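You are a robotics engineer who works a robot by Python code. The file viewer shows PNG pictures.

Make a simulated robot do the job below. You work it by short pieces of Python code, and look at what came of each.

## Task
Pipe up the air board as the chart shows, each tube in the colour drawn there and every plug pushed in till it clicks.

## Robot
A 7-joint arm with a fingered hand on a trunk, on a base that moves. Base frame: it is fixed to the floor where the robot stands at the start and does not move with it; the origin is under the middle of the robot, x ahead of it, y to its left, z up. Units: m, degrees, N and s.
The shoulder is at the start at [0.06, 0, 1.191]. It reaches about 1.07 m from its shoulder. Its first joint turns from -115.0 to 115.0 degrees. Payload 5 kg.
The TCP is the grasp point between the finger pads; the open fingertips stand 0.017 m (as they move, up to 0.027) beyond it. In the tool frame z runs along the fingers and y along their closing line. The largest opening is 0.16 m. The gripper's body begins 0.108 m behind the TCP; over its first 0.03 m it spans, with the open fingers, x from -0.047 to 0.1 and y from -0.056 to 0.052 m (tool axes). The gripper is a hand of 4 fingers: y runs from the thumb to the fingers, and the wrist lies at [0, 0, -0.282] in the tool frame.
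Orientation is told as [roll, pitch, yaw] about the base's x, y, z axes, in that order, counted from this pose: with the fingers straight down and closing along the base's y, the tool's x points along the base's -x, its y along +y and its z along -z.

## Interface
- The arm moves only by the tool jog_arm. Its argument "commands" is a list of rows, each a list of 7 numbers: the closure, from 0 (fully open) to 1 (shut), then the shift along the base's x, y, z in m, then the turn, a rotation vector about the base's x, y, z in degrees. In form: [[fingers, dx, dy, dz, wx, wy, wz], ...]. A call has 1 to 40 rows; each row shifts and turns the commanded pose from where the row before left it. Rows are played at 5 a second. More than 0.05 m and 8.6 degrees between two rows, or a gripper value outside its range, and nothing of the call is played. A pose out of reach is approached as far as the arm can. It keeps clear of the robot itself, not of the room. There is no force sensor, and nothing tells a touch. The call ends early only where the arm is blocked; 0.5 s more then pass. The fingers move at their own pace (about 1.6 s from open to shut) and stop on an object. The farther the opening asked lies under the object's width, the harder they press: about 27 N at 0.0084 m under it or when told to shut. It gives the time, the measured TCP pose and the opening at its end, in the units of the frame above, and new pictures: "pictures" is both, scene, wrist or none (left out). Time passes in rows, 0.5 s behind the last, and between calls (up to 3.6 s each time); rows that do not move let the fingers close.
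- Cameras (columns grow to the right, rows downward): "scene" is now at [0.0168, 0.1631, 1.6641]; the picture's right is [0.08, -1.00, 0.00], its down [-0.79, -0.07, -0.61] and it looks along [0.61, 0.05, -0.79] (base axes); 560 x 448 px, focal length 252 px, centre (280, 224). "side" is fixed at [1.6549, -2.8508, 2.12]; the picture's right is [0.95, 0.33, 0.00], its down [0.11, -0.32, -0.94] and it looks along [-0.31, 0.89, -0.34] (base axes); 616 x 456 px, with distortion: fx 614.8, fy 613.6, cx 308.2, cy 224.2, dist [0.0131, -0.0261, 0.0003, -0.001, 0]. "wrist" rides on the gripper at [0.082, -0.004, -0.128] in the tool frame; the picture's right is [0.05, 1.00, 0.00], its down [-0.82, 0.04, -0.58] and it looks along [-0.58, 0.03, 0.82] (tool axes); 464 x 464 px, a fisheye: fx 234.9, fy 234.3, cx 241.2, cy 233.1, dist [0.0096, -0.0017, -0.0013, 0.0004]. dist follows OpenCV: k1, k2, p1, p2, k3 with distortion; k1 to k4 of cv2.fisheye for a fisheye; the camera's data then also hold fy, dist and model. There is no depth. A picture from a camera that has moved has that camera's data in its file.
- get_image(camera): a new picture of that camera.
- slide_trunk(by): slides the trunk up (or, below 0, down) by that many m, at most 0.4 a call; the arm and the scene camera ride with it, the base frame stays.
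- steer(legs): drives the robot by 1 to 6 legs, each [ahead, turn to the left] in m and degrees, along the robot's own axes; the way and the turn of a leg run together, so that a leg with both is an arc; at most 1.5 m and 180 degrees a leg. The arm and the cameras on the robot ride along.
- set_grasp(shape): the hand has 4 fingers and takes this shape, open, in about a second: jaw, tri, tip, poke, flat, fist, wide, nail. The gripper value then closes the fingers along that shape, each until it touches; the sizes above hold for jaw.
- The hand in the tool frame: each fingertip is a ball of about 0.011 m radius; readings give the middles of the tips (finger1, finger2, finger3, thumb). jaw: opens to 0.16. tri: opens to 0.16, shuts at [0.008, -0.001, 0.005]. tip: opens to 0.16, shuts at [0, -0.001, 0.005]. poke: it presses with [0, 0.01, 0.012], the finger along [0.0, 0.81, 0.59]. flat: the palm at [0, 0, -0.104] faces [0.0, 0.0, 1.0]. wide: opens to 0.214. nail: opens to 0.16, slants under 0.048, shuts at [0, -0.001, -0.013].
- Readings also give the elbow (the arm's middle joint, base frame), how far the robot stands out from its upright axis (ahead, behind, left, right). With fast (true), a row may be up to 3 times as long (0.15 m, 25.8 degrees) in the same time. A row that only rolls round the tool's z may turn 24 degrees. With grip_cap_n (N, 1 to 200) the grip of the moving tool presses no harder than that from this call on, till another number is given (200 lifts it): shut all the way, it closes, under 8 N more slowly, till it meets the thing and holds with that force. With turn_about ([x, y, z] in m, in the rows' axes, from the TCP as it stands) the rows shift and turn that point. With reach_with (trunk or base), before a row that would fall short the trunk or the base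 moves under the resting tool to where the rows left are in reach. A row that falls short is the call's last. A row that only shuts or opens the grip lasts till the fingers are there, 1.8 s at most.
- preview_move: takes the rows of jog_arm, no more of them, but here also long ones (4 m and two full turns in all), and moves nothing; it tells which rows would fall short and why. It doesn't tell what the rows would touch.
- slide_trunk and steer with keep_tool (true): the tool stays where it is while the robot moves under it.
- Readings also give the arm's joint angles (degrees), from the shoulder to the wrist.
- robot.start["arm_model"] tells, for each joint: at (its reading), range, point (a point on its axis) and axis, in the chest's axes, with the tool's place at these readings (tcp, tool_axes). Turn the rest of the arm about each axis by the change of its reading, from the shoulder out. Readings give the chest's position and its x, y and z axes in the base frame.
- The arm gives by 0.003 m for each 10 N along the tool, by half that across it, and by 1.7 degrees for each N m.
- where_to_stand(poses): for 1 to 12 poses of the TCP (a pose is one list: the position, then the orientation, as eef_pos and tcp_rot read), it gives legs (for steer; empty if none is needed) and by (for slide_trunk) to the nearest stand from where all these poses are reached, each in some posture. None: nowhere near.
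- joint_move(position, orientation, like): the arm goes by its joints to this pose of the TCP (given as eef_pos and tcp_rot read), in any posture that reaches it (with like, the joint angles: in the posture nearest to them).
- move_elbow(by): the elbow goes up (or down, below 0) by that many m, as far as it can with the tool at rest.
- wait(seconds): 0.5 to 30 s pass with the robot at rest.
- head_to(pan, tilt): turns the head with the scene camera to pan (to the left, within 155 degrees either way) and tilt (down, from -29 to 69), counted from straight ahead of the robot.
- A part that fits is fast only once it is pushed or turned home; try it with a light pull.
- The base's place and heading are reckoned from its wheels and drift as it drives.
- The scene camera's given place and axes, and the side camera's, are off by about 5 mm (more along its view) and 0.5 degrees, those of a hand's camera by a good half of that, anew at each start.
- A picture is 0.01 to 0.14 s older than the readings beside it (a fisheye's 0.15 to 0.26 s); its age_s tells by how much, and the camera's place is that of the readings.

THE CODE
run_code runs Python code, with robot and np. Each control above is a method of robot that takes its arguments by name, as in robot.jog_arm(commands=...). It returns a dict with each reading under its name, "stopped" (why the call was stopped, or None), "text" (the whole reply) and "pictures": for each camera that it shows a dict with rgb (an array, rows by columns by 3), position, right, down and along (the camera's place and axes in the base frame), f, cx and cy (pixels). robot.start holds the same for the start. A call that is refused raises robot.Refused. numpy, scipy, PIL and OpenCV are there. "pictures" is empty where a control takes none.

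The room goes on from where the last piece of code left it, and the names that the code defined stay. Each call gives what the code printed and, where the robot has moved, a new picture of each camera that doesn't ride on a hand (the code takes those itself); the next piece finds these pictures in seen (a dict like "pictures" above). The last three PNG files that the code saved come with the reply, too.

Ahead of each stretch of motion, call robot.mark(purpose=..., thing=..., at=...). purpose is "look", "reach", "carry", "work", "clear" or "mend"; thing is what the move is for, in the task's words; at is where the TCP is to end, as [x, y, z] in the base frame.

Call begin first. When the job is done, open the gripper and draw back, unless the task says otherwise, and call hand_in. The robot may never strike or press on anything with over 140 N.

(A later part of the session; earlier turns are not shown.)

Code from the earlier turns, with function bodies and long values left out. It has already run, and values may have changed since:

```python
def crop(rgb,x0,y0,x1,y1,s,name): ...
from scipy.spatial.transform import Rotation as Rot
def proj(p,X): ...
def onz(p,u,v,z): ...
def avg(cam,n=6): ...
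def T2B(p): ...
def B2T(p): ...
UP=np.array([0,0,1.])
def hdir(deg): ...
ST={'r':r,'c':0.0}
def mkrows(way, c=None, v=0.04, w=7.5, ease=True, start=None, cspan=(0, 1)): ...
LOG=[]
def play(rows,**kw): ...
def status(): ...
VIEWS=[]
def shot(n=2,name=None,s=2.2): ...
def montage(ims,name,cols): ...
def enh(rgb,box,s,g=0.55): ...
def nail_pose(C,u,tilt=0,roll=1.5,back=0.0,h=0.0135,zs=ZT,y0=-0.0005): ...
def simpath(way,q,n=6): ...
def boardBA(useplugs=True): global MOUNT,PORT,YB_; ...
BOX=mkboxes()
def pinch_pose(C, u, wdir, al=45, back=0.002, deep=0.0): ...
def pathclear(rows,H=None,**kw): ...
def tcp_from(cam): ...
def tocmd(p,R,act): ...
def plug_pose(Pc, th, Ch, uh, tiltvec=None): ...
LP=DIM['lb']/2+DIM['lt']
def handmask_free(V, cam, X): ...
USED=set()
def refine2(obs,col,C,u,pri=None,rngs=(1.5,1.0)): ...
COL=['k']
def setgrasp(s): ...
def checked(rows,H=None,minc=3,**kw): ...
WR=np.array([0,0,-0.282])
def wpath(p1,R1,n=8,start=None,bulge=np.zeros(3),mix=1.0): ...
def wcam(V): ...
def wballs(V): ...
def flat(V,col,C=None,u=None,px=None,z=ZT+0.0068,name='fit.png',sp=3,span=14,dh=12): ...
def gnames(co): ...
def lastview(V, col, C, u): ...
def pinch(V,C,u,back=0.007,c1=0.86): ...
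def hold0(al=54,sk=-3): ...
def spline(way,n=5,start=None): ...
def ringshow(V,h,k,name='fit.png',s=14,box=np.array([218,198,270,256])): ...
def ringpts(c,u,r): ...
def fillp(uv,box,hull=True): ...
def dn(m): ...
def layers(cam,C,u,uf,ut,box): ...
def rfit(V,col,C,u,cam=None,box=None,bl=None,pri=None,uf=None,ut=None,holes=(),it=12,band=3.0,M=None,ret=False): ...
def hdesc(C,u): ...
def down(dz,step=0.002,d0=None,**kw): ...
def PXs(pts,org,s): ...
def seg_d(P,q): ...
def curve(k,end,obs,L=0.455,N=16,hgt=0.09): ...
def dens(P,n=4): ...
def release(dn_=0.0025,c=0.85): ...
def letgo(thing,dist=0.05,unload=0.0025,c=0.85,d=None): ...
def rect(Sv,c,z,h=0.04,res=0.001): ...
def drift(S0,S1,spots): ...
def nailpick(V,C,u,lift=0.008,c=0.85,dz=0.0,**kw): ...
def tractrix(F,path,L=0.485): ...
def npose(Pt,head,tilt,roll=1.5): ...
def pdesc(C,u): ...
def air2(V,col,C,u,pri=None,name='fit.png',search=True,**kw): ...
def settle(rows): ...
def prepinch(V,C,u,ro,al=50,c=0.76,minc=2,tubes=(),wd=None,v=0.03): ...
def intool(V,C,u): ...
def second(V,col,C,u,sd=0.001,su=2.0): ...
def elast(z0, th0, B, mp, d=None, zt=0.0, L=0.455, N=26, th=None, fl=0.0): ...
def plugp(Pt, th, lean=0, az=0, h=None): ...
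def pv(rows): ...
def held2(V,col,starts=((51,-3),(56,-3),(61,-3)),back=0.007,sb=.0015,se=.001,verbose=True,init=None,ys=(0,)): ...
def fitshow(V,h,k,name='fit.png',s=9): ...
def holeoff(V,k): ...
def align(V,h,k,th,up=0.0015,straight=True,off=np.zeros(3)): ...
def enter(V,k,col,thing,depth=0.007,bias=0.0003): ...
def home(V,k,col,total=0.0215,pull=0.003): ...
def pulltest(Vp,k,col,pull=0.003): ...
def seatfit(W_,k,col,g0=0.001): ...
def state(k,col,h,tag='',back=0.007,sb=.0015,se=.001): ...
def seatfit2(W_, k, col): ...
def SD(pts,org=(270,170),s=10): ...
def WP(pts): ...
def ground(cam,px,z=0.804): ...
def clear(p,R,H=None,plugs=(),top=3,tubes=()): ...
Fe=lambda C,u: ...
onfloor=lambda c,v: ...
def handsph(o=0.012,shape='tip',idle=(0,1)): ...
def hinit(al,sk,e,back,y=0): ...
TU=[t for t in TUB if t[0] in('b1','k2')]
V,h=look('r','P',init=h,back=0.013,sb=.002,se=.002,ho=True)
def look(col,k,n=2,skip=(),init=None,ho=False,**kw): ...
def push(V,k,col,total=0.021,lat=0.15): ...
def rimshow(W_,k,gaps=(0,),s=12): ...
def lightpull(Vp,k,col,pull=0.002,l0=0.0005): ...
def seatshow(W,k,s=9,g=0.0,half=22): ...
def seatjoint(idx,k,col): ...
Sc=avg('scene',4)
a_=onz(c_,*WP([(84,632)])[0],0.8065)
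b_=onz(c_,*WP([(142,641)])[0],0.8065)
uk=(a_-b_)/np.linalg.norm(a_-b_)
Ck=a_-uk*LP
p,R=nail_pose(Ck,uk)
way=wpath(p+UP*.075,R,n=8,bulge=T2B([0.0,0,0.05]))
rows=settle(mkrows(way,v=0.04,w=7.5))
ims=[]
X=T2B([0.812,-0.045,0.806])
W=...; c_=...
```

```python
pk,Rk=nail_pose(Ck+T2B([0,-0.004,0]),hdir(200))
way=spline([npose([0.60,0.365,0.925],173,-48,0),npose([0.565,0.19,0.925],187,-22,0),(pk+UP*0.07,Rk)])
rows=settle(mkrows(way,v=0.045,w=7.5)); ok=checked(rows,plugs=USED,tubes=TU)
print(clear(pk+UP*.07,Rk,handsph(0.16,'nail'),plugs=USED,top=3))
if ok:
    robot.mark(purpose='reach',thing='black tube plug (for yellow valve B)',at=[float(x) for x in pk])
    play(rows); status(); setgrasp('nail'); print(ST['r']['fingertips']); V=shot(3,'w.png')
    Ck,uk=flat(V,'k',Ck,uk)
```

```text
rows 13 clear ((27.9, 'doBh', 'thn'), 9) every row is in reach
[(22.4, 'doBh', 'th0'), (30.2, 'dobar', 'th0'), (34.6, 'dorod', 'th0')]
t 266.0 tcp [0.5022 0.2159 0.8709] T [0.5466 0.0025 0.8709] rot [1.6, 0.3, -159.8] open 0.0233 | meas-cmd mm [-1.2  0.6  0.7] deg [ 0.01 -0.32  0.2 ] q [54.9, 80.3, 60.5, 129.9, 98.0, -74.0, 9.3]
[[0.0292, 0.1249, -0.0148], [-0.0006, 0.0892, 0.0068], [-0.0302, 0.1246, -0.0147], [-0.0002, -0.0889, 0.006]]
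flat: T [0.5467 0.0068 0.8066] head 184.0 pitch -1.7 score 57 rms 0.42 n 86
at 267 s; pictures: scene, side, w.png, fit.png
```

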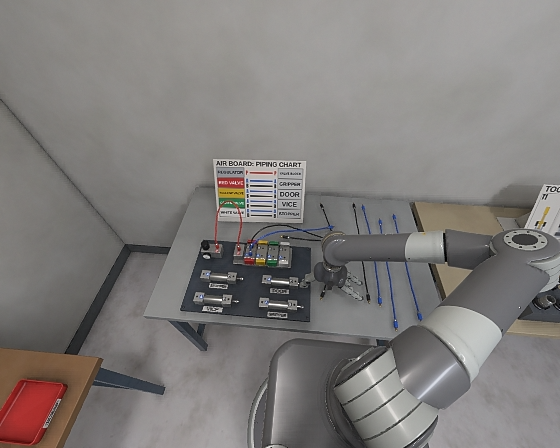

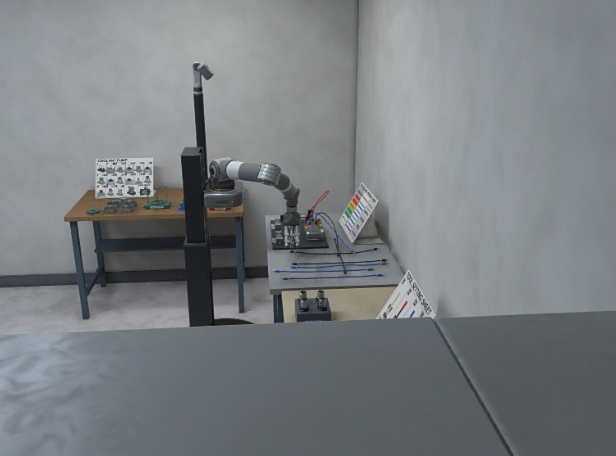

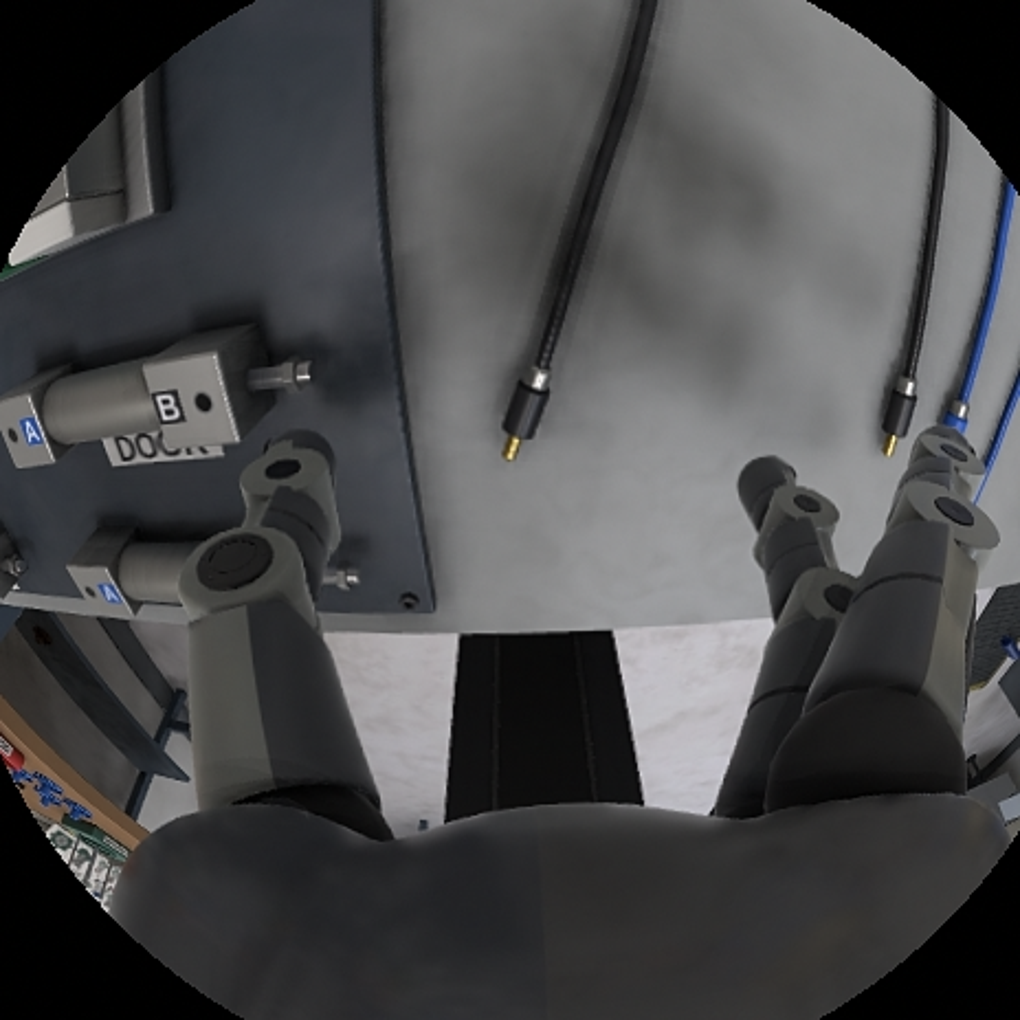

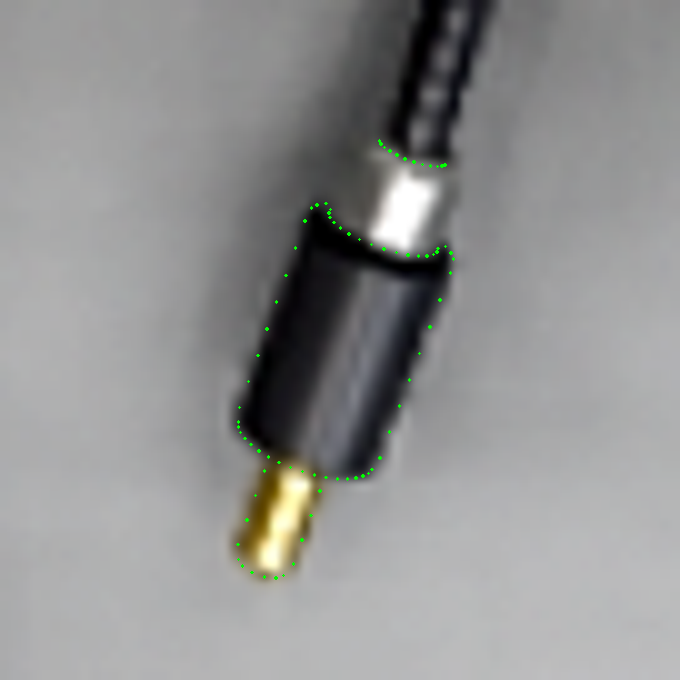

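```python
cam=wcam(V)
print([np.round(B2T(onz(cam,*q,0.811)),4) for q in WP([(390,250),(405,400),(420,510)])],np.round(B2T(onz(cam,*WP([(312,372)])[0],0.831)),4))
HN=lambda o:handsph(o,'nail',idle=(0,))
for hd_ in (184,192,200,206):
    for off in (0.004,0.010):
        p,R=nail_pose(Ck+T2B([0,-off,0]),hdir(hd_)); print(hd_,off,clear(p,R,HN(0.024),top=4))
```

```text
[array([0.6129, 0.0546, 0.811 ]), array([0.5538, 0.0544, 0.811 ]), array([0.5013, 0.0542, 0.811 ])] [0.5748 0.0826 0.831 ]
184 0.004 [(-6.2, 'dorod', 'th1'), (-2.8, 'plate', 'thk1'), (0.9, 'table', 'th0'), (19.0, 'doBh', 'thk2')]
184 0.01 [(-2.9, 'dorod', 'th1'), (0.9, 'table', 'th0'), (1.4, 'plate', 'thk1'), (25.0, 'doBh', 'thk2')]
192 0.004 [(-4.7, 'dorod', 'th1'), (-3.8, 'plate', 'th1'), (0.9, 'table', 'th0'), (17.2, 'doBh', 'th2')]
192 0.01 [(-2.6, 'dorod', 'th1'), (0.5, 'plate', 'th1'), (0.9, 'table', 'th0'), (23.1, 'doBh', 'th2')]
200 0.004 [(-4.2, 'plate', 'th1'), (0.9, 'table', 'th0'), (2.1, 'dorod', 'th1'), (16.1, 'doBh', 'th2')]
200 0.01 [(-0.1, 'plate', 'th1'), (0.9, 'table', 'th0'), (3.4, 'dorod', 'th1'), (22.0, 'doBh', 'th2')]
206 0.004 [(-4.2, 'plate', 'th1'), (0.9, 'table', 'th0'), (8.1, 'dorod', 'th1'), (17.3, 'doBh', 'thk2')]
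206 0.01 [(-0.1, 'plate', 'th1'), (0.9, 'table', 'th0'), (9.4, 'dorod', 'th1'), (23.2, 'doBh', 'thk2')]
at 267 s; pictures: none, as the robot has not moved
```

```python
for k_ in ('dorod','grrod'):
    t=list(BOX[k_]); t[2]=0.081; BOX[k_]=tuple(t)
def nailrows(V,C,u,c=0.85,side=np.zeros(3),hs=None,dz=0.0,**kw):
    u=u*[1,1,0]; u=u/np.linalg.norm(u); p,R=nail_pose(C,u,**kw); pc,Rc=tocmd(p,R,tcp_from(wcam(V))); pc[2]=p[2]+dz
    p0,Ra=ST['cmd']; hs=hs or (0.028 if ST['c']<0.7 else 0.016)
    n=max(int(np.ceil(abs(c-ST['c'])*8)),int(np.ceil(np.linalg.norm(pc+UP*hs-p0)/0.02)),int(np.ceil(np.degrees(Rot.from_matrix(Rc@Ra.T).magnitude())/6)),1)
    d=(pc+UP*hs-p0)/n; w=np.degrees(Rot.from_matrix(Rc@Ra.T).as_rotvec())/n
    rows=[[c]+list(map(float,d))+list(map(float,w)) for i in range(n)]
    fs=(.42,.36,.22) if hs>0.02 else (.6,.4)
    rows+=[[c]+list(map(float,-UP*hs*f+(side if i==len(fs)-1 else 0)))+[0,0,0] for i,f in enumerate(fs)]
    return rows
def nailshut(lift=0.008):
    play([[1,0,0,0,0,0,0]],grip_cap_n=5); print('shut',ST['r']['opening'])
    if lift: n=int(np.ceil(lift/0.008)); play([[1,0,0,lift/n,0,0,0]]*n); status()
rows=nailrows(V,Ck+T2B([0,-0.004,0]),hdir(188),side=T2B([0,-0.006,0]))
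pp_,RR=ST['cmd']
for i,row in enumerate(rows):
    pp_=pp_+row[1:4]; RR=Rot.from_rotvec(np.radians(row[4:7])).as_matrix()@RR; o=max(0.024,0.16-0.02*(i+1)); print(i,o,clear(pp_,RR,HN(o),top=2))
print(pv(rows))
play(rows); status(); nailshut(0.016); V=shot(2,'w.png')
```

```text
0 0.14 [(19.8, 'doBh', 'th0'), (27.4, 'dobar', 'th1')]
1 0.12 [(17.4, 'doBh', 'th1'), (23.4, 'dorod', 'th0')]
2 0.1 [(18.4, 'doBh', 'th1'), (20.0, 'dorod', 'th0')]
3 0.08 [(16.5, 'dorod', 'th1'), (23.0, 'doBh', 'th1')]
4 0.06 [(15.7, 'dorod', 'th1'), (27.2, 'doBh', 'th1')]
5 0.04000000000000001 [(19.0, 'dorod', 'th1'), (27.5, 'plate', 'th0')]
6 0.024 [(21.3, 'dorod', 'th1'), (23.5, 'plate', 'th1')]
7 0.024 [(12.2, 'plate', 'th1'), (14.0, 'dorod', 'th1')]
8 0.024 [(3.1, 'plate', 'th1'), (7.0, 'table', 'th0')]
9 0.024 [(0.8, 'table', 'th0'), (3.2, 'plate', 'thk1')]
every row is in reach
t 269.4 tcp [0.5063 0.2073 0.8011] T [ 0.5471 -0.007   0.8011] rot [1.0, -0.3, -172.0] open 0.0278 | meas-cmd mm [ 0.4 -0.2  0.9] deg [ 0.65 -0.   -0.01] q [54.3, 88.1, 53.9, 123.8, 89.6, -71.2, 19.1]
shut 0.0086
t 272.1 tcp [0.5062 0.2071 0.8157] T [ 0.5469 -0.0072  0.8157] rot [1.8, -0.3, -171.8] open 0.0076 | meas-cmd mm [ 0.3 -0.4 -0.5] deg [-0.15 -0.11  0.2 ] q [53.6, 85.8, 54.6, 125.1, 91.7, -71.7, 19.9]
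at 272 s; pictures: scene, side, w.png
```

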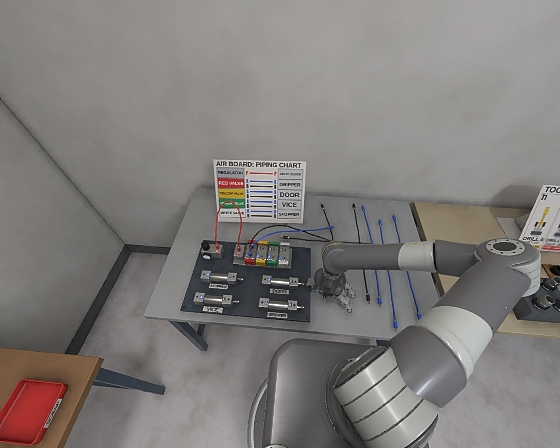

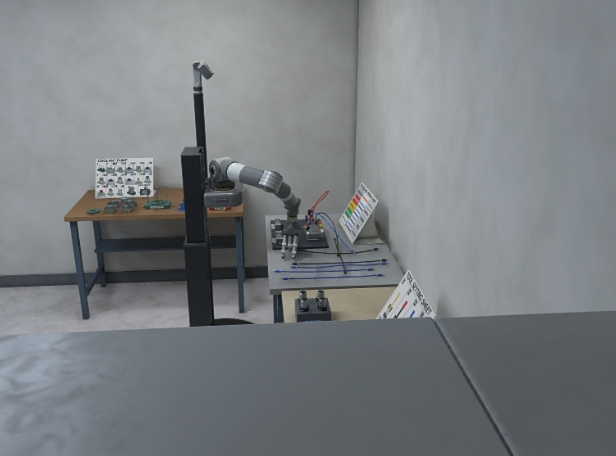

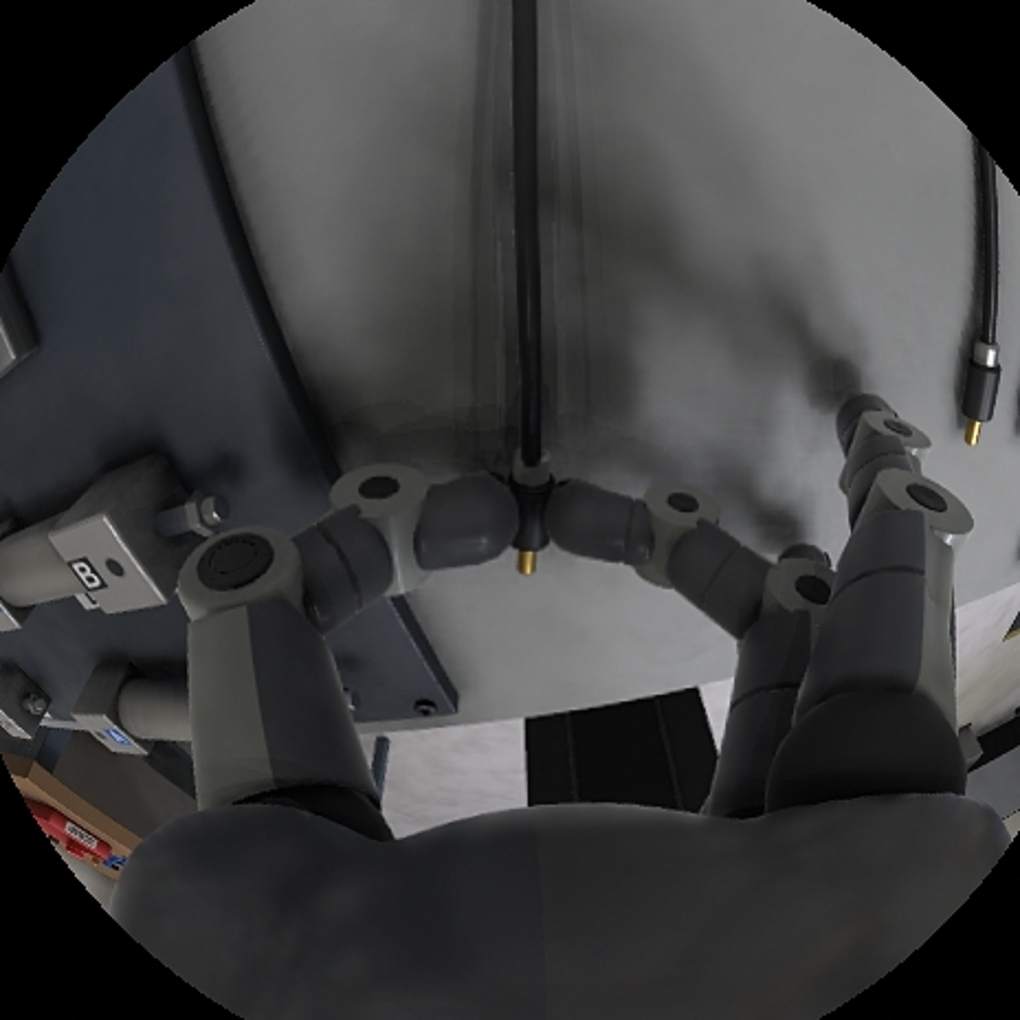

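```python
for i in (44,49,50,51,52,62,63,64,65,66):
    W=VIEWS[i]; p_,R_=W['eef']; print(i,np.round(B2T(p_),3),'z',np.round(B2T(R_[:,2]),2),'y',np.round(B2T(R_[:,1]),2),W['open'],W['q'], pdesc(W['fit']['C'],W['fit']['u']) if 'fit' in W and 'h' not in W else '')
SHO=lambda:np.array(ST['r']['chest position'])+np.array(ST['r']['chest axes'])[0]*0.06
print(B2T(SHO()))
def wd_(p,R,dz=0): return round(float(np.linalg.norm(p+R@WR-SHO()-UP*dz)),3)
for b in (-0.04,-0.08,-0.12,-0.16):
    p,R=npose([0.357,b,0.80],203,0,1.5); C=T2B([0.36,b,0.795]); u=hdir(208)*np.cos(.25)-UP*np.sin(.25)
    p2,R2=pinch_pose(C,u,Rot.from_rotvec(u*np.radians(15)).apply(UP),50,0.007)
    print(b,wd_(p,R),wd_(p2,R2),'| up',wd_(p,R,.07),wd_(p2,R2,.07))
```

```text
44 [0.703 0.313 0.881] z [ 0.4   0.75 -0.53] y [ 0.91 -0.4   0.12] 0.01 [32.9, 76.0, 56.3, 112.7, -13.0, -13.5, 20.4] 
49 [ 0.356 -0.032  0.801] z [-0.01 -0.02 -1.  ] y [-0.09 -1.    0.02] 0.0046 [27.5, 64.5, 18.4, 144.7, 44.2, -38.3, 55.6] 
50 [ 0.356 -0.032  0.801] z [-0.01 -0.02 -1.  ] y [-0.09 -1.    0.02] 0.1586 [27.5, 64.4, 18.4, 144.6, 44.3, -38.1, 55.5] 
51 [ 0.37  -0.032  0.802] z [-0.5  -0.15 -0.85] y [-0.05 -0.98  0.2 ] 0.0391 [-34.0, 70.9, -28.3, 120.2, 36.5, 42.6, 51.3] 
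52 [ 0.371 -0.033  0.8  ] z [-0.5  -0.15 -0.85] y [-0.05 -0.98  0.2 ] 0.0119 [-34.0, 71.1, -28.4, 119.8, 36.4, 42.8, 51.4] 
62 [ 0.357 -0.389  0.802] z [ 0.15 -0.23 -0.96] y [ 0.53 -0.8   0.28] 0.0062 [61.1, 61.4, -15.8, 132.3, -21.9, -38.4, 29.5] 
63 [ 0.357 -0.389  0.803] z [ 0.15 -0.23 -0.96] y [ 0.53 -0.8   0.28] 0.1598 [61.0, 61.3, -15.8, 132.2, -22.0, -38.2, 29.5] T [ 0.5127 -0.3722  0.7894] head 194.0 pitch -8.4
64 [ 0.357 -0.389  0.803] z [ 0.15 -0.23 -0.96] y [ 0.53 -0.8   0.28] 0.1598 [61.0, 61.3, -15.8, 132.2, -22.0, -38.2, 29.5] T [ 0.3564 -0.3776  0.7794] head 231.7 pitch 23.4
65 [ 0.361 -0.373  0.787] z [-0.11 -0.46 -0.88] y [ 0.26 -0.87  0.42] 0.051 [37.0, 70.2, -16.4, 133.9, 27.2, -44.1, 33.1] T [ 0.3567 -0.3775  0.7794] head 231.8 pitch 22.8
66 [ 0.364 -0.374  0.786] z [-0.11 -0.46 -0.88] y [ 0.27 -0.87  0.42] 0.0097 [36.7, 70.0, -16.4, 133.9, 27.3, -43.8, 33.0] T [-0.006  -0.0002  0.0087] head 183.8 pitch -41.3
[ 0.1739 -0.0158  1.3043]
-0.04 0.289 0.407 | up 0.345 0.454
-0.08 0.294 0.405 | up 0.35 0.452
-0.12 0.304 0.407 | up 0.359 0.454
-0.16 0.319 0.412 | up 0.371 0.459
at 272 s; pictures: none, as the robot has not moved
```

```python
pe,Re=npose([0.357,-0.165,0.8005],201,0,1.5)
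way=spline([npose([0.525,-0.025,0.832],194,0,3),npose([0.44,-0.10,0.833],207,0,3),npose([0.375,-0.155,0.818],204,0,2),(pe,Re)])
rows=settle(mkrows(way,v=0.028,w=6)); print(pathclear(rows,H=handsph(0.008,'nail',idle=(1,))),pv(rows),len(rows))
if pv(rows).startswith('every'):
    robot.mark(purpose='carry',thing='black tube plug to the table edge for a new grip',at=[float(x) for x in pe])
    play(rows); status(); V=shot(1,'w0.png')
    if ST['r']['opening']>0.004:
        robot.mark(purpose='reach',thing='black tube plug (for yellow valve B)',at=[float(x) for x in pe])
        setgrasp('tip'); V=shot(3,'w.png')
```

```text
((1.1, 'table', 'f10'), 9) every row is in reach 12
t 274.8 tcp [ 0.3912 -0.0125  0.8009] T [ 0.3552 -0.1644  0.8009] rot [1.8, 0.1, -159.0] open 0.0065 | meas-cmd mm [-2.2  0.7  0.4] deg [-0.24 -0.2  -0.  ] q [91.4, 79.4, 37.3, 143.7, 64.6, -62.9, -8.7]
at 276 s; pictures: scene, side, w0.png, w.png
```

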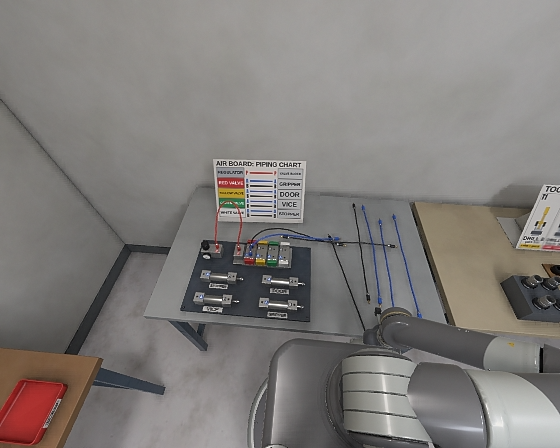

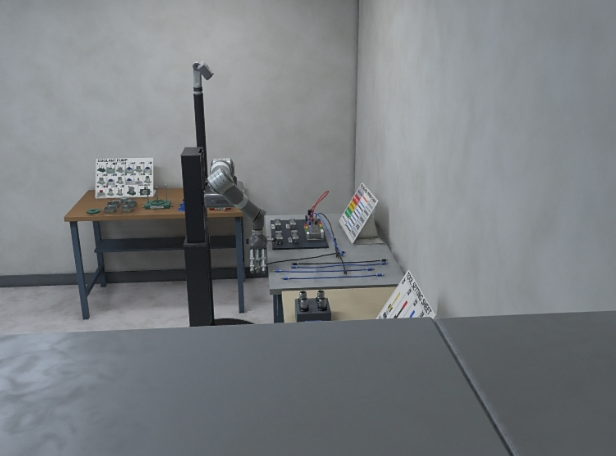

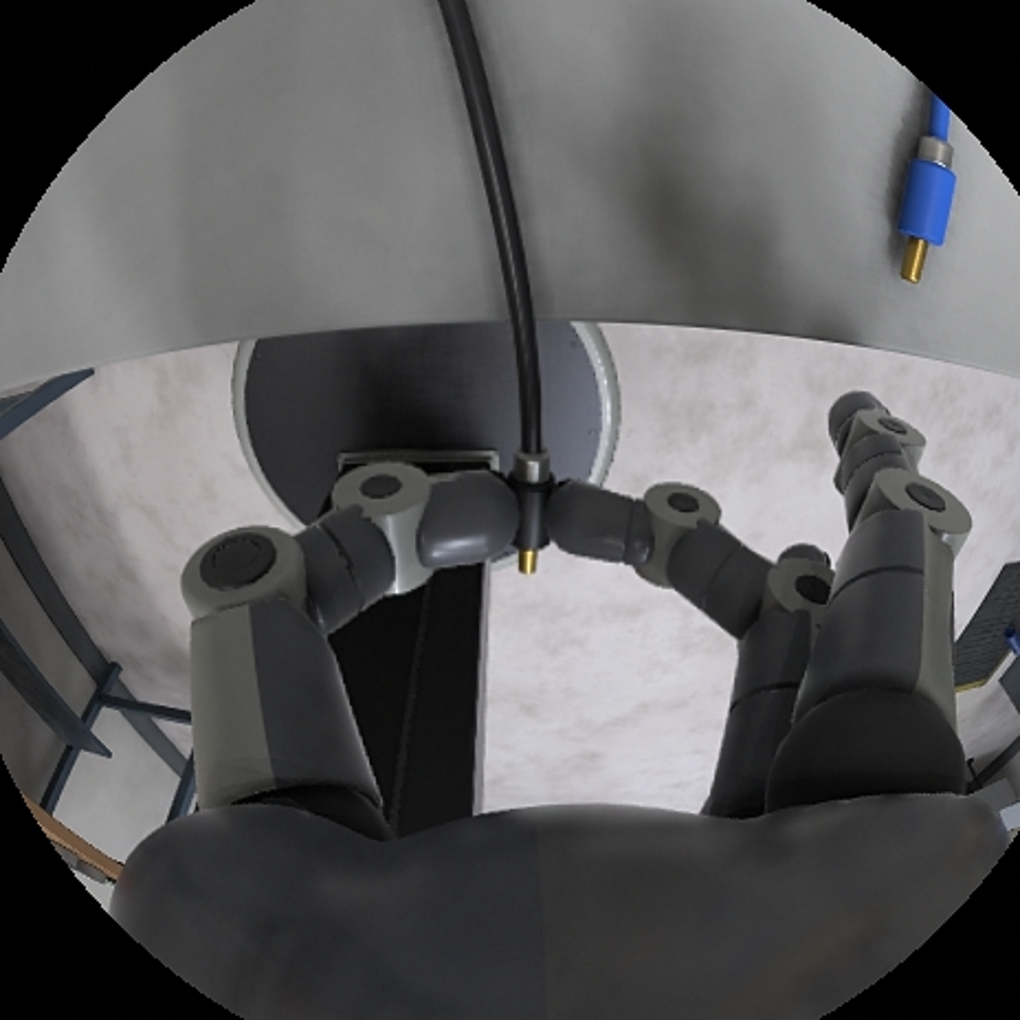

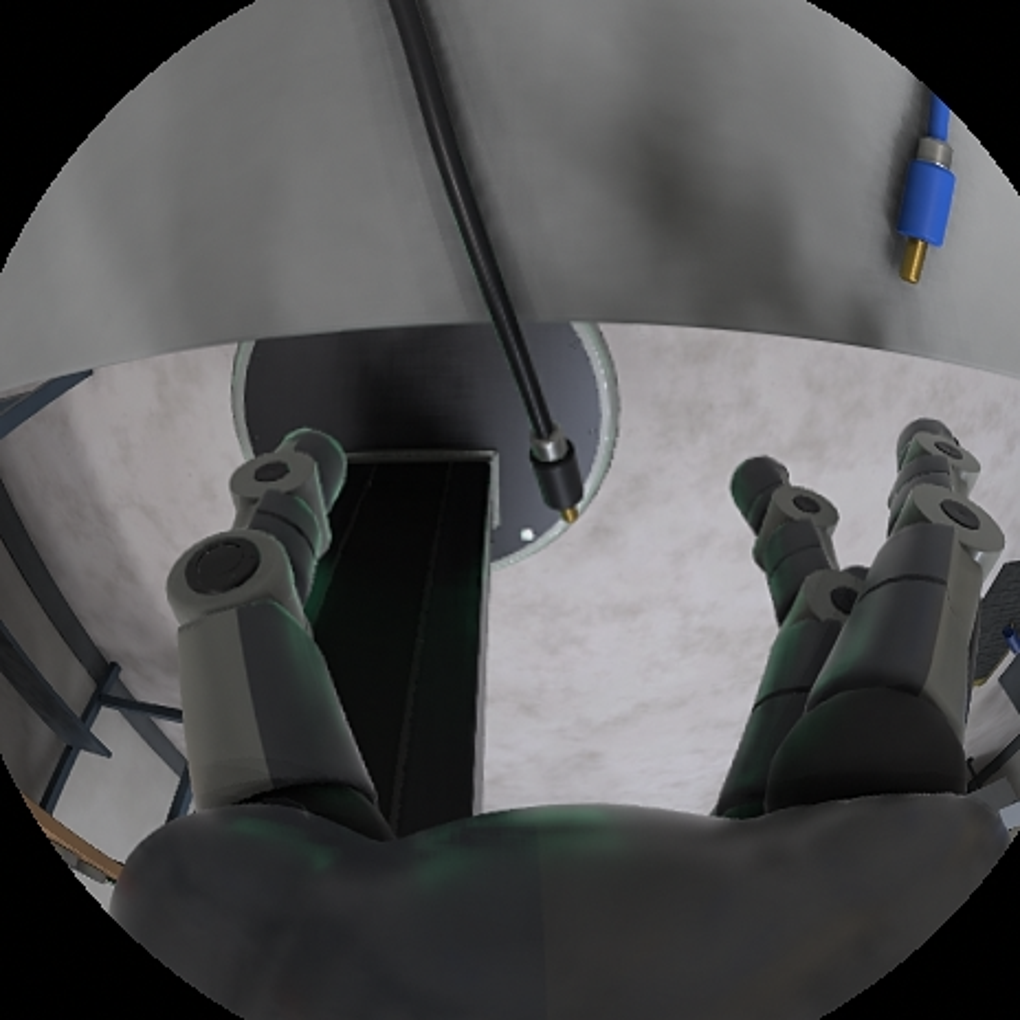

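```python
def edgefit(V,col,head,px=None,pitch=20,z=0.784):
    cam=wcam(V); u=hdir(head)*np.cos(np.radians(pitch))-UP*np.sin(np.radians(pitch))
    C=onz(cam,*WP([px])[0],z) if px else onz(cam,*proj(cam,ST['cmd'][0]-UP*0.016),z)
    return air2(V,col,C,u)
C,u=edgefit(V,'k',218,(560,480))
Sc=avg('scene',4); crop(Sc['rgb'],230,190,430,350,6,'sc.png')
Sd=avg('side',4); crop(Sd['rgb'],270,190,400,290,9,'sd.png')
```

```text
air: T [ 0.3575 -0.1711  0.7893] head 218.4 pitch 16.2 score 64 rms 0.56 n 94 [0.8 0.5 1.4 0.3 0.7]
air2: T [ 0.3577 -0.1711  0.7894] head 218.2 pitch 17.0 cost 1910 n 1073 dist 0.1624
at 276 s; pictures: fit.png, sc.png, sd.png
```

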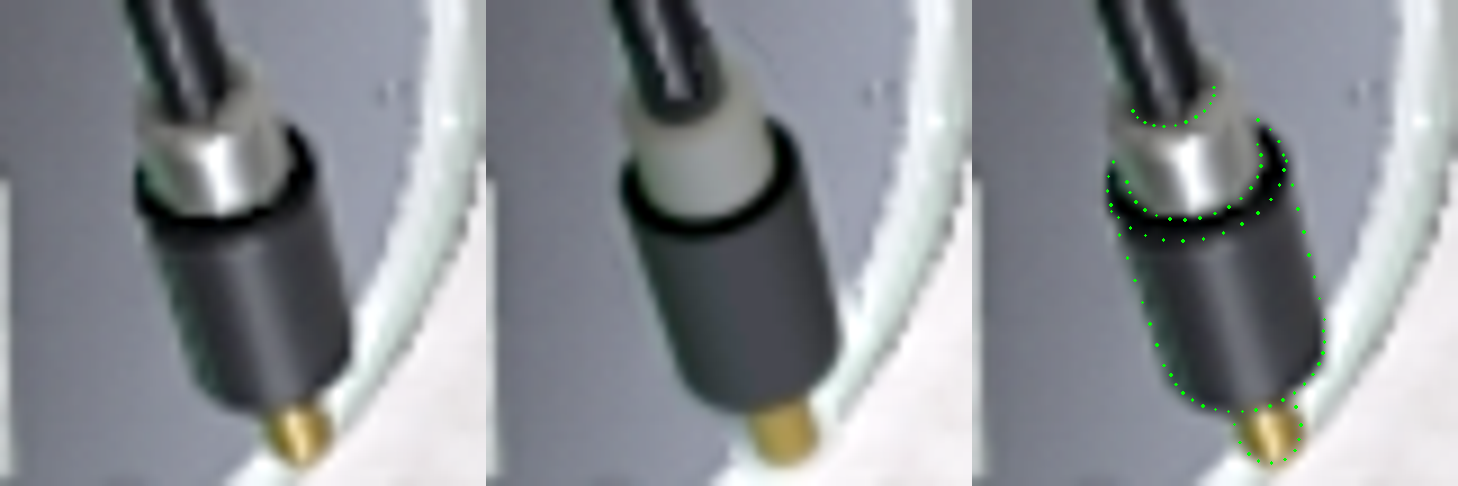

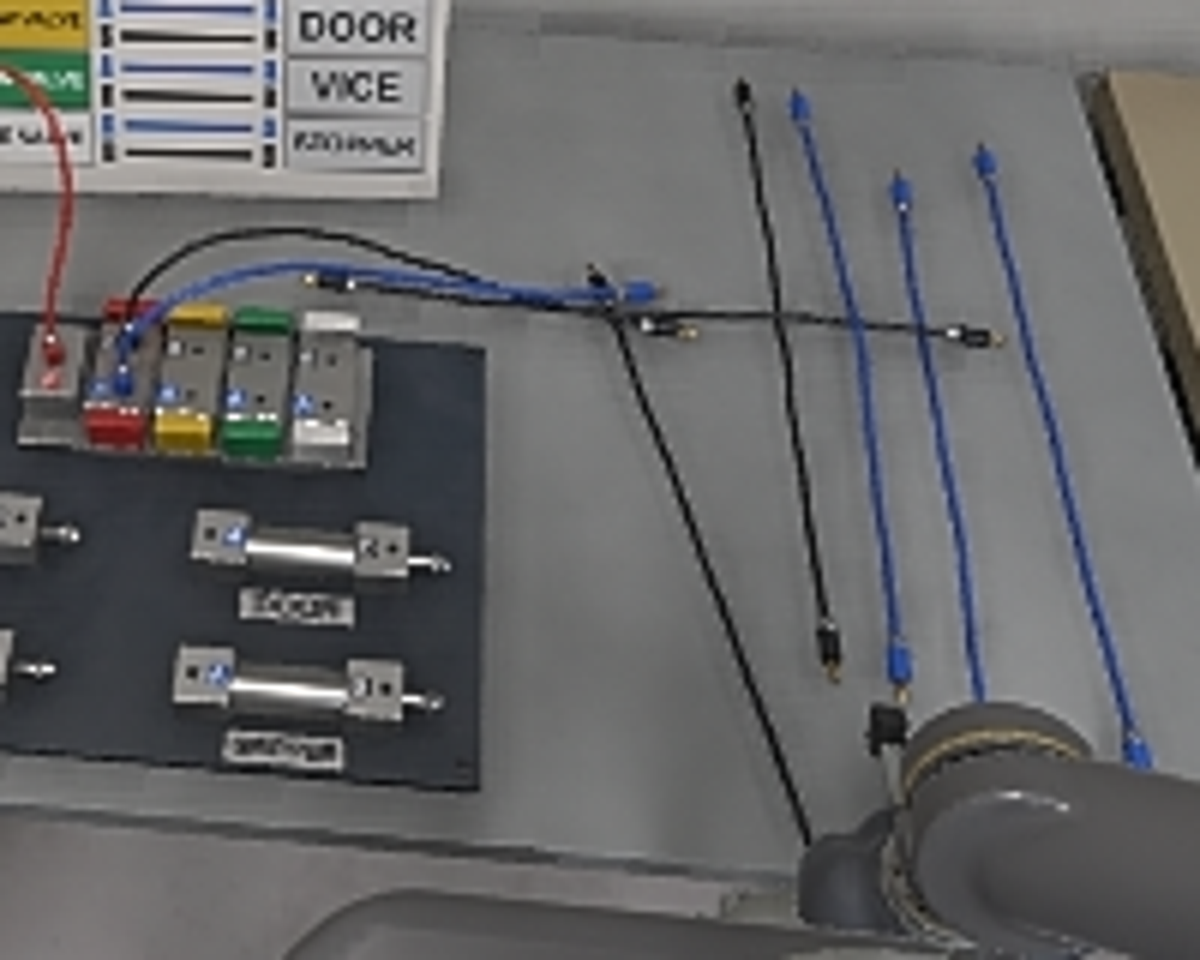

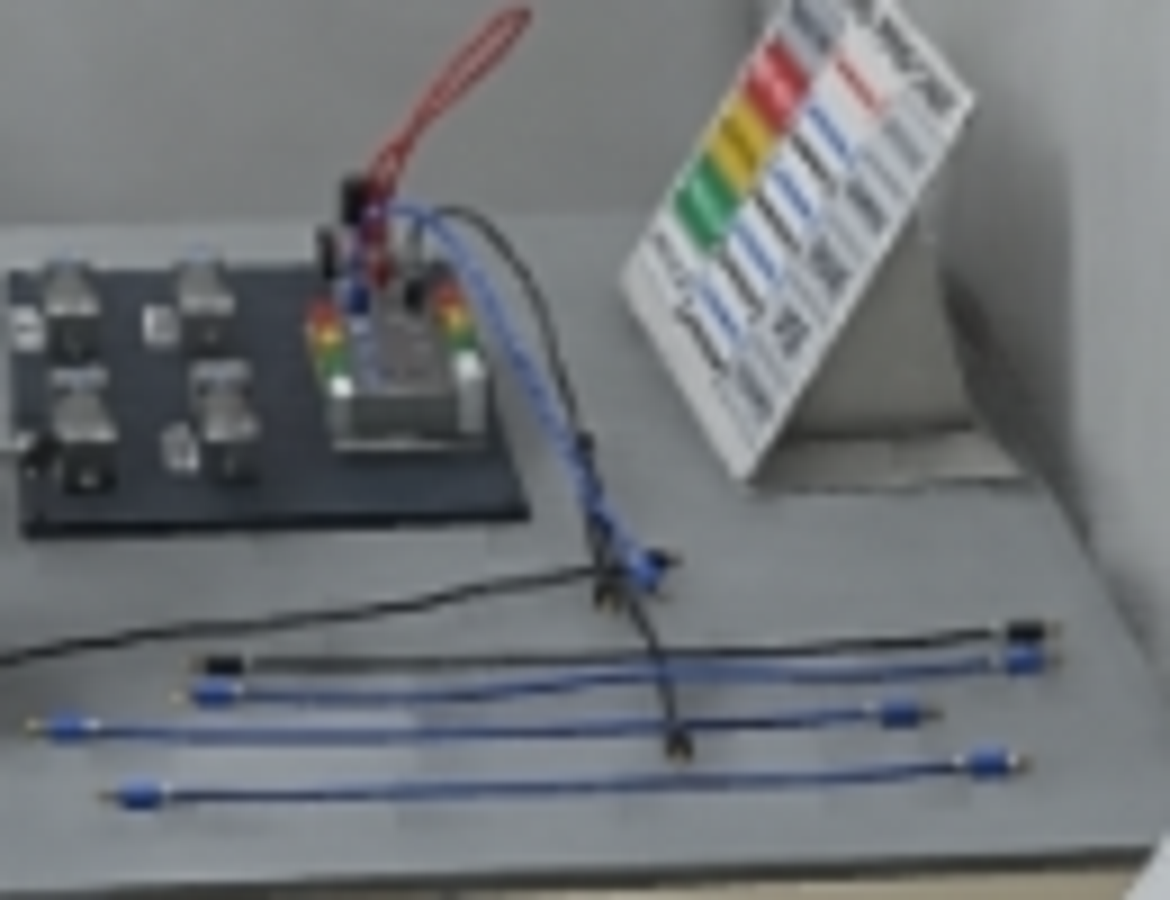

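```python
cam=wcam(V); a_=onz(cam,*WP([(911,282)])[0],.8065); b_=onz(cam,*WP([(940,110)])[0],.8045); print(B2T(a_),B2T(b_))
B3=[('b3',dens(np.array([a_+UP*.004,b_+UP*.006]),10))]
for ro in (8,12,16,20,24,28):
    wd=Rot.from_rotvec(u*np.radians(ro)).apply(UP); p,R=pinch_pose(C,u,wd,49,0.007); print(ro,clear(p,R,handsph(0.04),tubes=B3),wd_(p,R))
for al in (52,56,60):
    hh=hold0(al,-3)
    for th in (45,50,55,62,70):
        pe,Re=plug_pose(PORT['YB']+UP*0.0109,th,*hh); print(al,th,clear(pe,Re,handsph(0.012),plugs=USED,top=3))
```

```text
[ 0.4331 -0.2671  0.8065] [ 0.4868 -0.2712  0.8045]
8 [(-19.0, 'table', 'f10'), (-3.3, 'b3', 'f10'), (146.2, 'plate', 'thk2')] 0.4
12 [(-12.4, 'table', 'f10'), (3.9, 'b3', 'f10'), (143.2, 'plate', 'thk2')] 0.396
16 [(-5.8, 'table', 'f10'), (10.1, 'b3', 'f10'), (140.6, 'plate', 'thk2')] 0.393
20 [(0.8, 'table', 'f10'), (12.0, 'b3', 'f10'), (138.4, 'plate', 'thk2')] 0.392
24 [(7.2, 'table', 'f10'), (15.6, 'b3', 'f10'), (135.6, 'plate', 'palm')] 0.393
28 [(9.8, 'table', 'thk2'), (20.3, 'b3', 'f10'), (130.0, 'plate', 'palm')] 0.395
52 45 [(-7.6, 'rcaps', 'f3k1'), (1.3, 'valves', 'thn'), (14.1, 'plug RB', 'thn')]
52 50 [(-4.3, 'rcaps', 'f31'), (1.3, 'valves', 'thn'), (15.4, 'plug RB', 'thn')]
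52 55 [(-3.8, 'rcaps', 'f2n'), (1.3, 'valves', 'thn'), (16.7, 'fcaps', 'thk1')]
52 62 [(-4.0, 'rcaps', 'f2n'), (1.3, 'valves', 'thn'), (16.9, 'fcaps', 'thk1')]
52 70 [(-3.8, 'rcaps', 'f2n'), (1.3, 'valves', 'thn'), (17.5, 'fcaps', 'thk1')]
56 45 [(-8.1, 'rcaps', 'f31'), (2.0, 'valves', 'thn'), (13.7, 'plug RB', 'thn')]
56 50 [(-6.9, 'rcaps', 'f31'), (2.0, 'valves', 'thn'), (14.9, 'plug RB', 'thn')]
56 55 [(-4.3, 'rcaps', 'f2n'), (2.0, 'valves', 'thn'), (15.3, 'fcaps', 'thk1')]
56 62 [(-4.4, 'rcaps', 'f2n'), (2.0, 'valves', 'thn'), (15.5, 'fcaps', 'thk1')]
56 70 [(-4.1, 'rcaps', 'f2n'), (2.0, 'valves', 'thn'), (16.2, 'fcaps', 'thk1')]
60 45 [(-11.1, 'rcaps', 'f31'), (2.5, 'valves', 'f31'), (13.4, 'plug RB', 'thn')]
60 50 [(-8.7, 'rcaps', 'f31'), (2.7, 'valves', 'thn'), (14.0, 'fcaps', 'thk1')]
60 55 [(-6.6, 'rcaps', 'f31'), (2.7, 'valves', 'thn'), (13.9, 'fcaps', 'thk1')]
60 62 [(-4.7, 'rcaps', 'f2n'), (2.7, 'valves', 'thn'), (14.2, 'fcaps', 'thk1')]
60 70 [(-4.3, 'rcaps', 'f2n'), (2.7, 'valves', 'thn'), (14.9, 'fcaps', 'thk1')]
at 276 s; pictures: none, as the robot has not moved
```

```python
for t,p,R,e,r_ in LOG:
    T=B2T(np.array(e))
    if np.linalg.norm(T[:2]-[.705,.314])<.02 and T[2]<.91: print(t,np.round(B2T(p)*1e3,1),np.round(T*1e3,1),r_)
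for i in range(36,48):
    W=VIEWS[i]; print(i,np.round(B2T(W['eef'][0])*1e3,1),W['open'],'cam' in W)
```

```text
77.9 [706.6 313.1 896.3] [706.2 312.5 896.3] [12.0, 57.5, -80.7]
84.7 [706.9 314.  886.3] [706.2 312.5 890.9] [12.7, 57.7, -80.2]
86.3 [704.8 313.7 893.8] [704.9 312.1 892.4] [12.0, 57.4, -80.7]
87.5 [704.5 313.8 885.8] [704.6 312.4 885.6] [12.0, 57.4, -80.7]
88.6 [704.5 313.8 879.8] [705.  313.4 882.8] [12.3, 57.5, -80.4]
89.2 [704.5 313.8 875.8] [704.8 314.2 881.1] [12.5, 57.7, -80.4]
89.9 [704.5 313.8 871.8] [704.5 314.1 880.7] [13.4, 57.8, -79.4]
90.9 [704.5 313.8 881.3] [704.6 314.  881.1] [12.2, 57.4, -80.4]
91.8 [704.5 313.8 885.3] [704.4 313.7 881.2] [12.3, 57.2, -80.5]
92.7 [704.5 313.8 885.3] [703.4 312.8 881.2] [12.3, 57.2, -80.4]
94.2 [704.5 313.8 885.3] [704.6 313.5 884.3] [12.6, 57.4, -80.2]
36 [704.9 312.1 892.4] 0.0111 True
37 [704.6 312.4 885.6] 0.0112 True
38 [705.  313.4 882.8] 0.0112 True
39 [704.8 314.2 881.1] 0.0112 True
40 [704.5 314.1 880.7] 0.0113 True
41 [704.6 314.  881.1] 0.0112 True
42 [704.4 313.7 881.2] 0.0111 True
43 [704.4 313.7 881.2] 0.0111 True
44 [703.4 312.8 881.2] 0.01 True
45 [606.6 261.5 944.8] 0.0202 True
46 [546.1 242.  929.2] 0.1598 False
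47 [454.4 -43.6 845.9] 0.0437 False
at 276 s; pictures: none, as the robot has not moved
```

```python
montage([enh(VIEWS[i]['rgb'],np.array([200,170,310,270]),7,.6) for i in (37,38,39,40,41,44)],'fit.png',2)
for i in (35,36,37,38,39,40,41,42,44):
    W=VIEWS[i]; p_,R_=tcp_from(wcam(W)); print(i,np.round(B2T(p_)*1e3,1),np.round(W['tips'][1]*1e3,1),np.round(W['tips'][3]*1e3,1),'f2',np.round(B2T(p_+R_@W['tips'][1])*1e3,1),'f3',np.round(B2T(p_+R_@W['tips'][2])*1e3,1))
print(clear(*tcp_from(wcam(VIEWS[40])),handsph(0.011),top=5))
```

```text
35 [708.3 314.5 890.2] [ 0.  15.2  4.9] [  0.2 -14.8   2.5] f2 [724.  312.1 889.4] f3 [791.8 265.3 873.1]
36 [706.7 314.1 891.9] [ 0.  15.2  4.9] [  0.2 -14.8   2.5] f2 [722.4 311.7 891. ] f3 [790.  264.7 874.5]
37 [706.1 314.2 886.2] [ 0.  15.2  4.9] [  0.2 -14.8   2.5] f2 [721.9 311.8 885.3] f3 [789.5 264.9 868.7]
38 [706.  314.  882.5] [ 0.  15.2  4.9] [  0.2 -14.8   2.5] f2 [721.8 311.6 881.6] f3 [789.4 264.7 865.2]
39 [706.  313.6 879.8] [ 0.  15.2  4.9] [  0.2 -14.8   2.5] f2 [721.8 311.2 878.9] f3 [789.4 264.3 862.5]
40 [705.7 313.8 879.3] [ 0.  15.2  4.9] [  0.2 -14.8   2.5] f2 [721.5 311.4 878.6] f3 [789.3 264.5 862.7]
41 [705.8 313.6 879.2] [ 0.  15.2  4.9] [  0.2 -14.8   2.5] f2 [721.5 311.2 878.3] f3 [789.1 264.2 861.8]
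42 [706.2 314.3 880.6] [-0.2 14.9  5.7] [  0.2 -14.8   2.5] f2 [722.  312.5 879.1] f3 [789.5 264.8 863.3]
44 [705.9 314.1 880.7] [ 0.  15.7  5.6] [ -0.2 -14.7   3.8] f2 [722.4 312.  879.6] f3 [789.2 264.6 863.6]
[(-1.9, 'rcaps', 'f2n'), (3.1, 'valves', 'thn'), (13.5, 'Pblock', 'thn'), (13.5, 'fcaps', 'thk1'), (33.8, 'mani', 'thn')]
at 276 s; pictures: none, as the robot has not moved
```

```python
montage([enh(VIEWS[i]['rgb'],np.array([200,180,310,270]),6,.6) for i in (37,38,39,40,41,44)],'rb.png',2)
import os; print(os.getcwd())
```

```text
/workdir/runs/start0
at 276 s; pictures: rb.png
```

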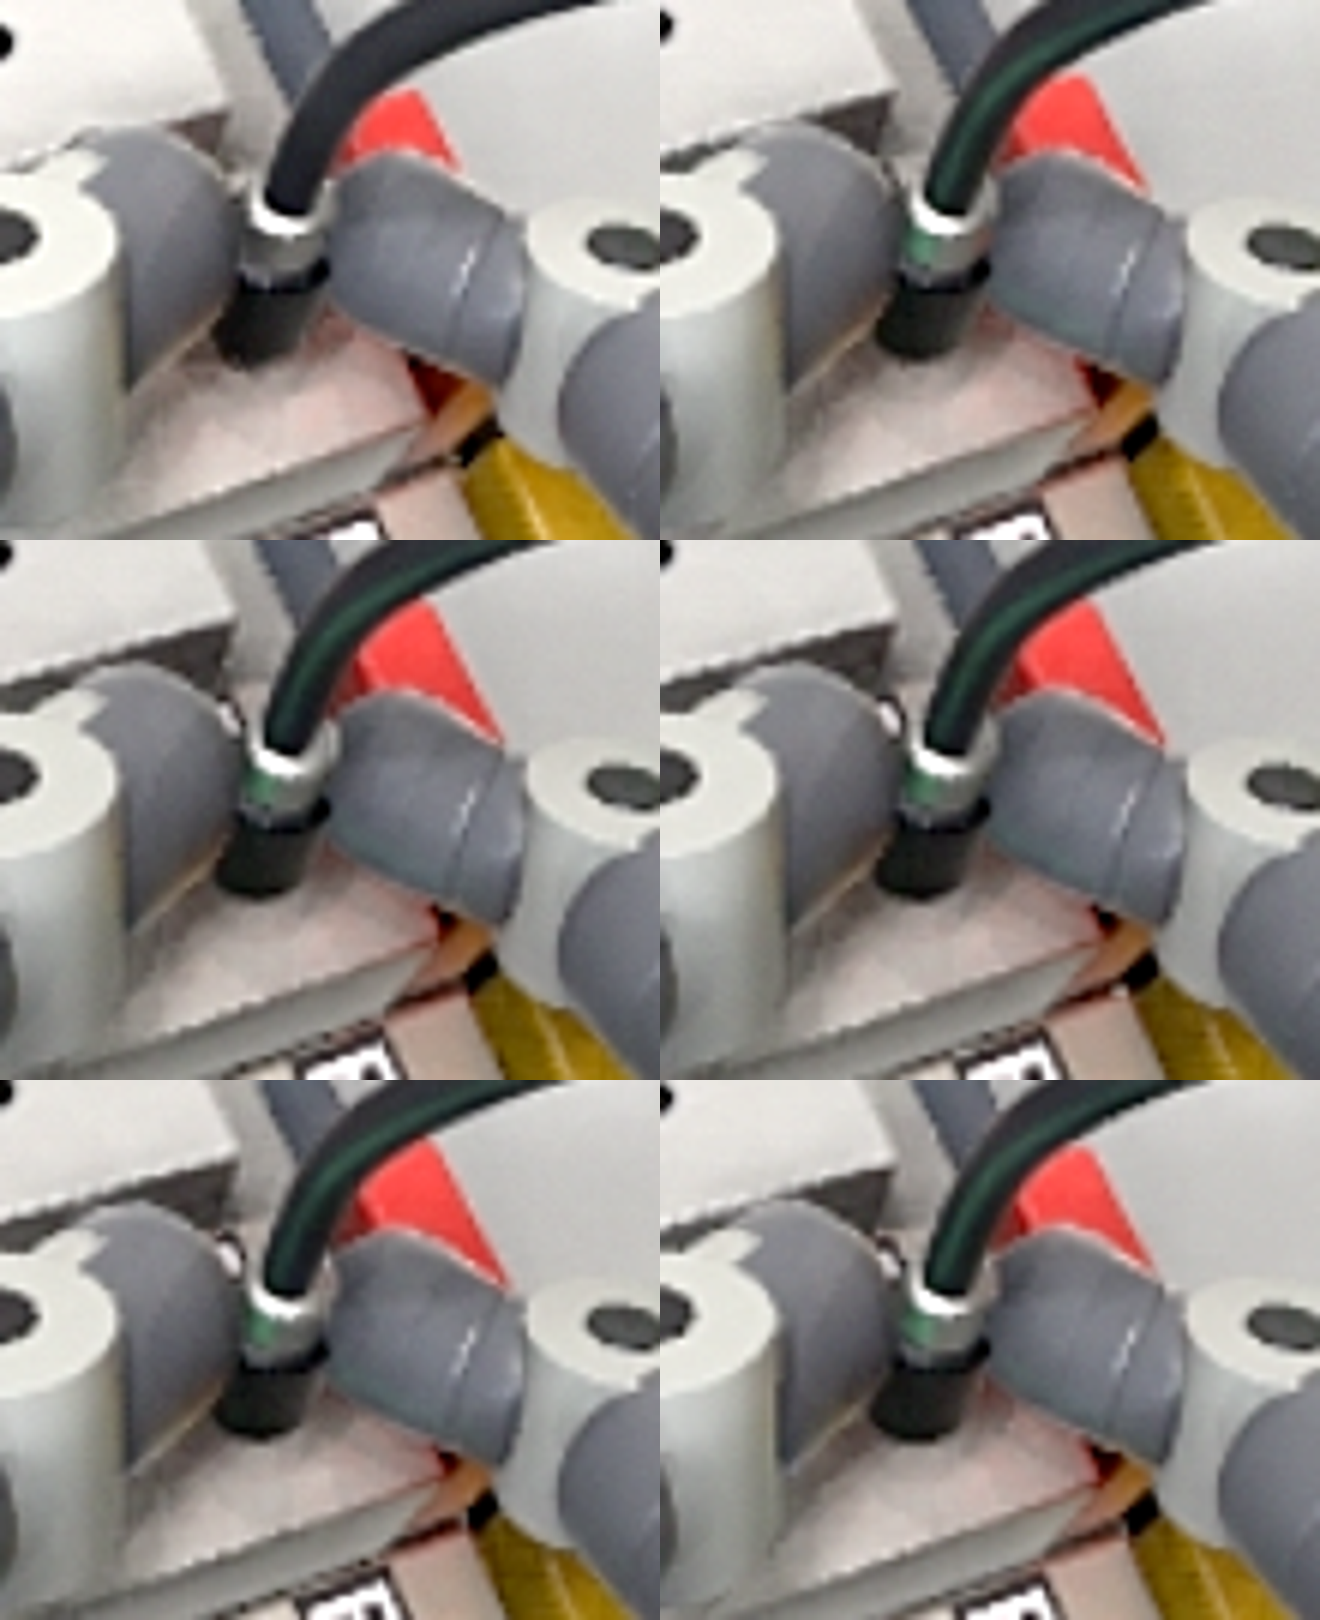

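```python
def prepinch(V,C,u,ro,al=50,c=0.76,minc=2,tubes=(),wd=None,v=0.03,back=0.012):
    wd=Rot.from_rotvec(u*np.radians(ro)).apply(UP) if wd is None else wd
    p,R=pinch_pose(C,u,wd,al,back); print('at pinch',clear(p,R,handsph(0.04),plugs=USED,tubes=tubes))
    pc,Rc=tocmd(p,R,tcp_from(wcam(V))); rows=mkrows([(pc,Rc)],c,v=v,w=6)
    nn=int(np.ceil(abs(c-ST['c'])*8))
    if len(rows)<nn:
        tot=np.sum(np.array(rows)[:,1:],0); rows=[[float(ST['c']+(c-ST['c'])*(i+1)/nn)]+list(map(float,tot/nn)) for i in range(nn)]
    rows=settle(rows)
    if checked(rows,plugs=USED,minc=minc,tubes=tubes):
        play(rows,grip_cap_n=200); status(); return shot(3,'w.png')
V1=prepinch(V,C,u,23,al=48,tubes=B3)
if V1 is not None: C1,u1=second(V1,'k',C,u)
```

```text
at pinch [(6.6, 'table', 'f10'), (11.1, 'b3', 'f10'), (134.0, 'plate', 'th2')]
rows 8 clear ((1.3, 'table', 'f10'), 3) every row is in reach
at 276 s; pictures: scene, side
```

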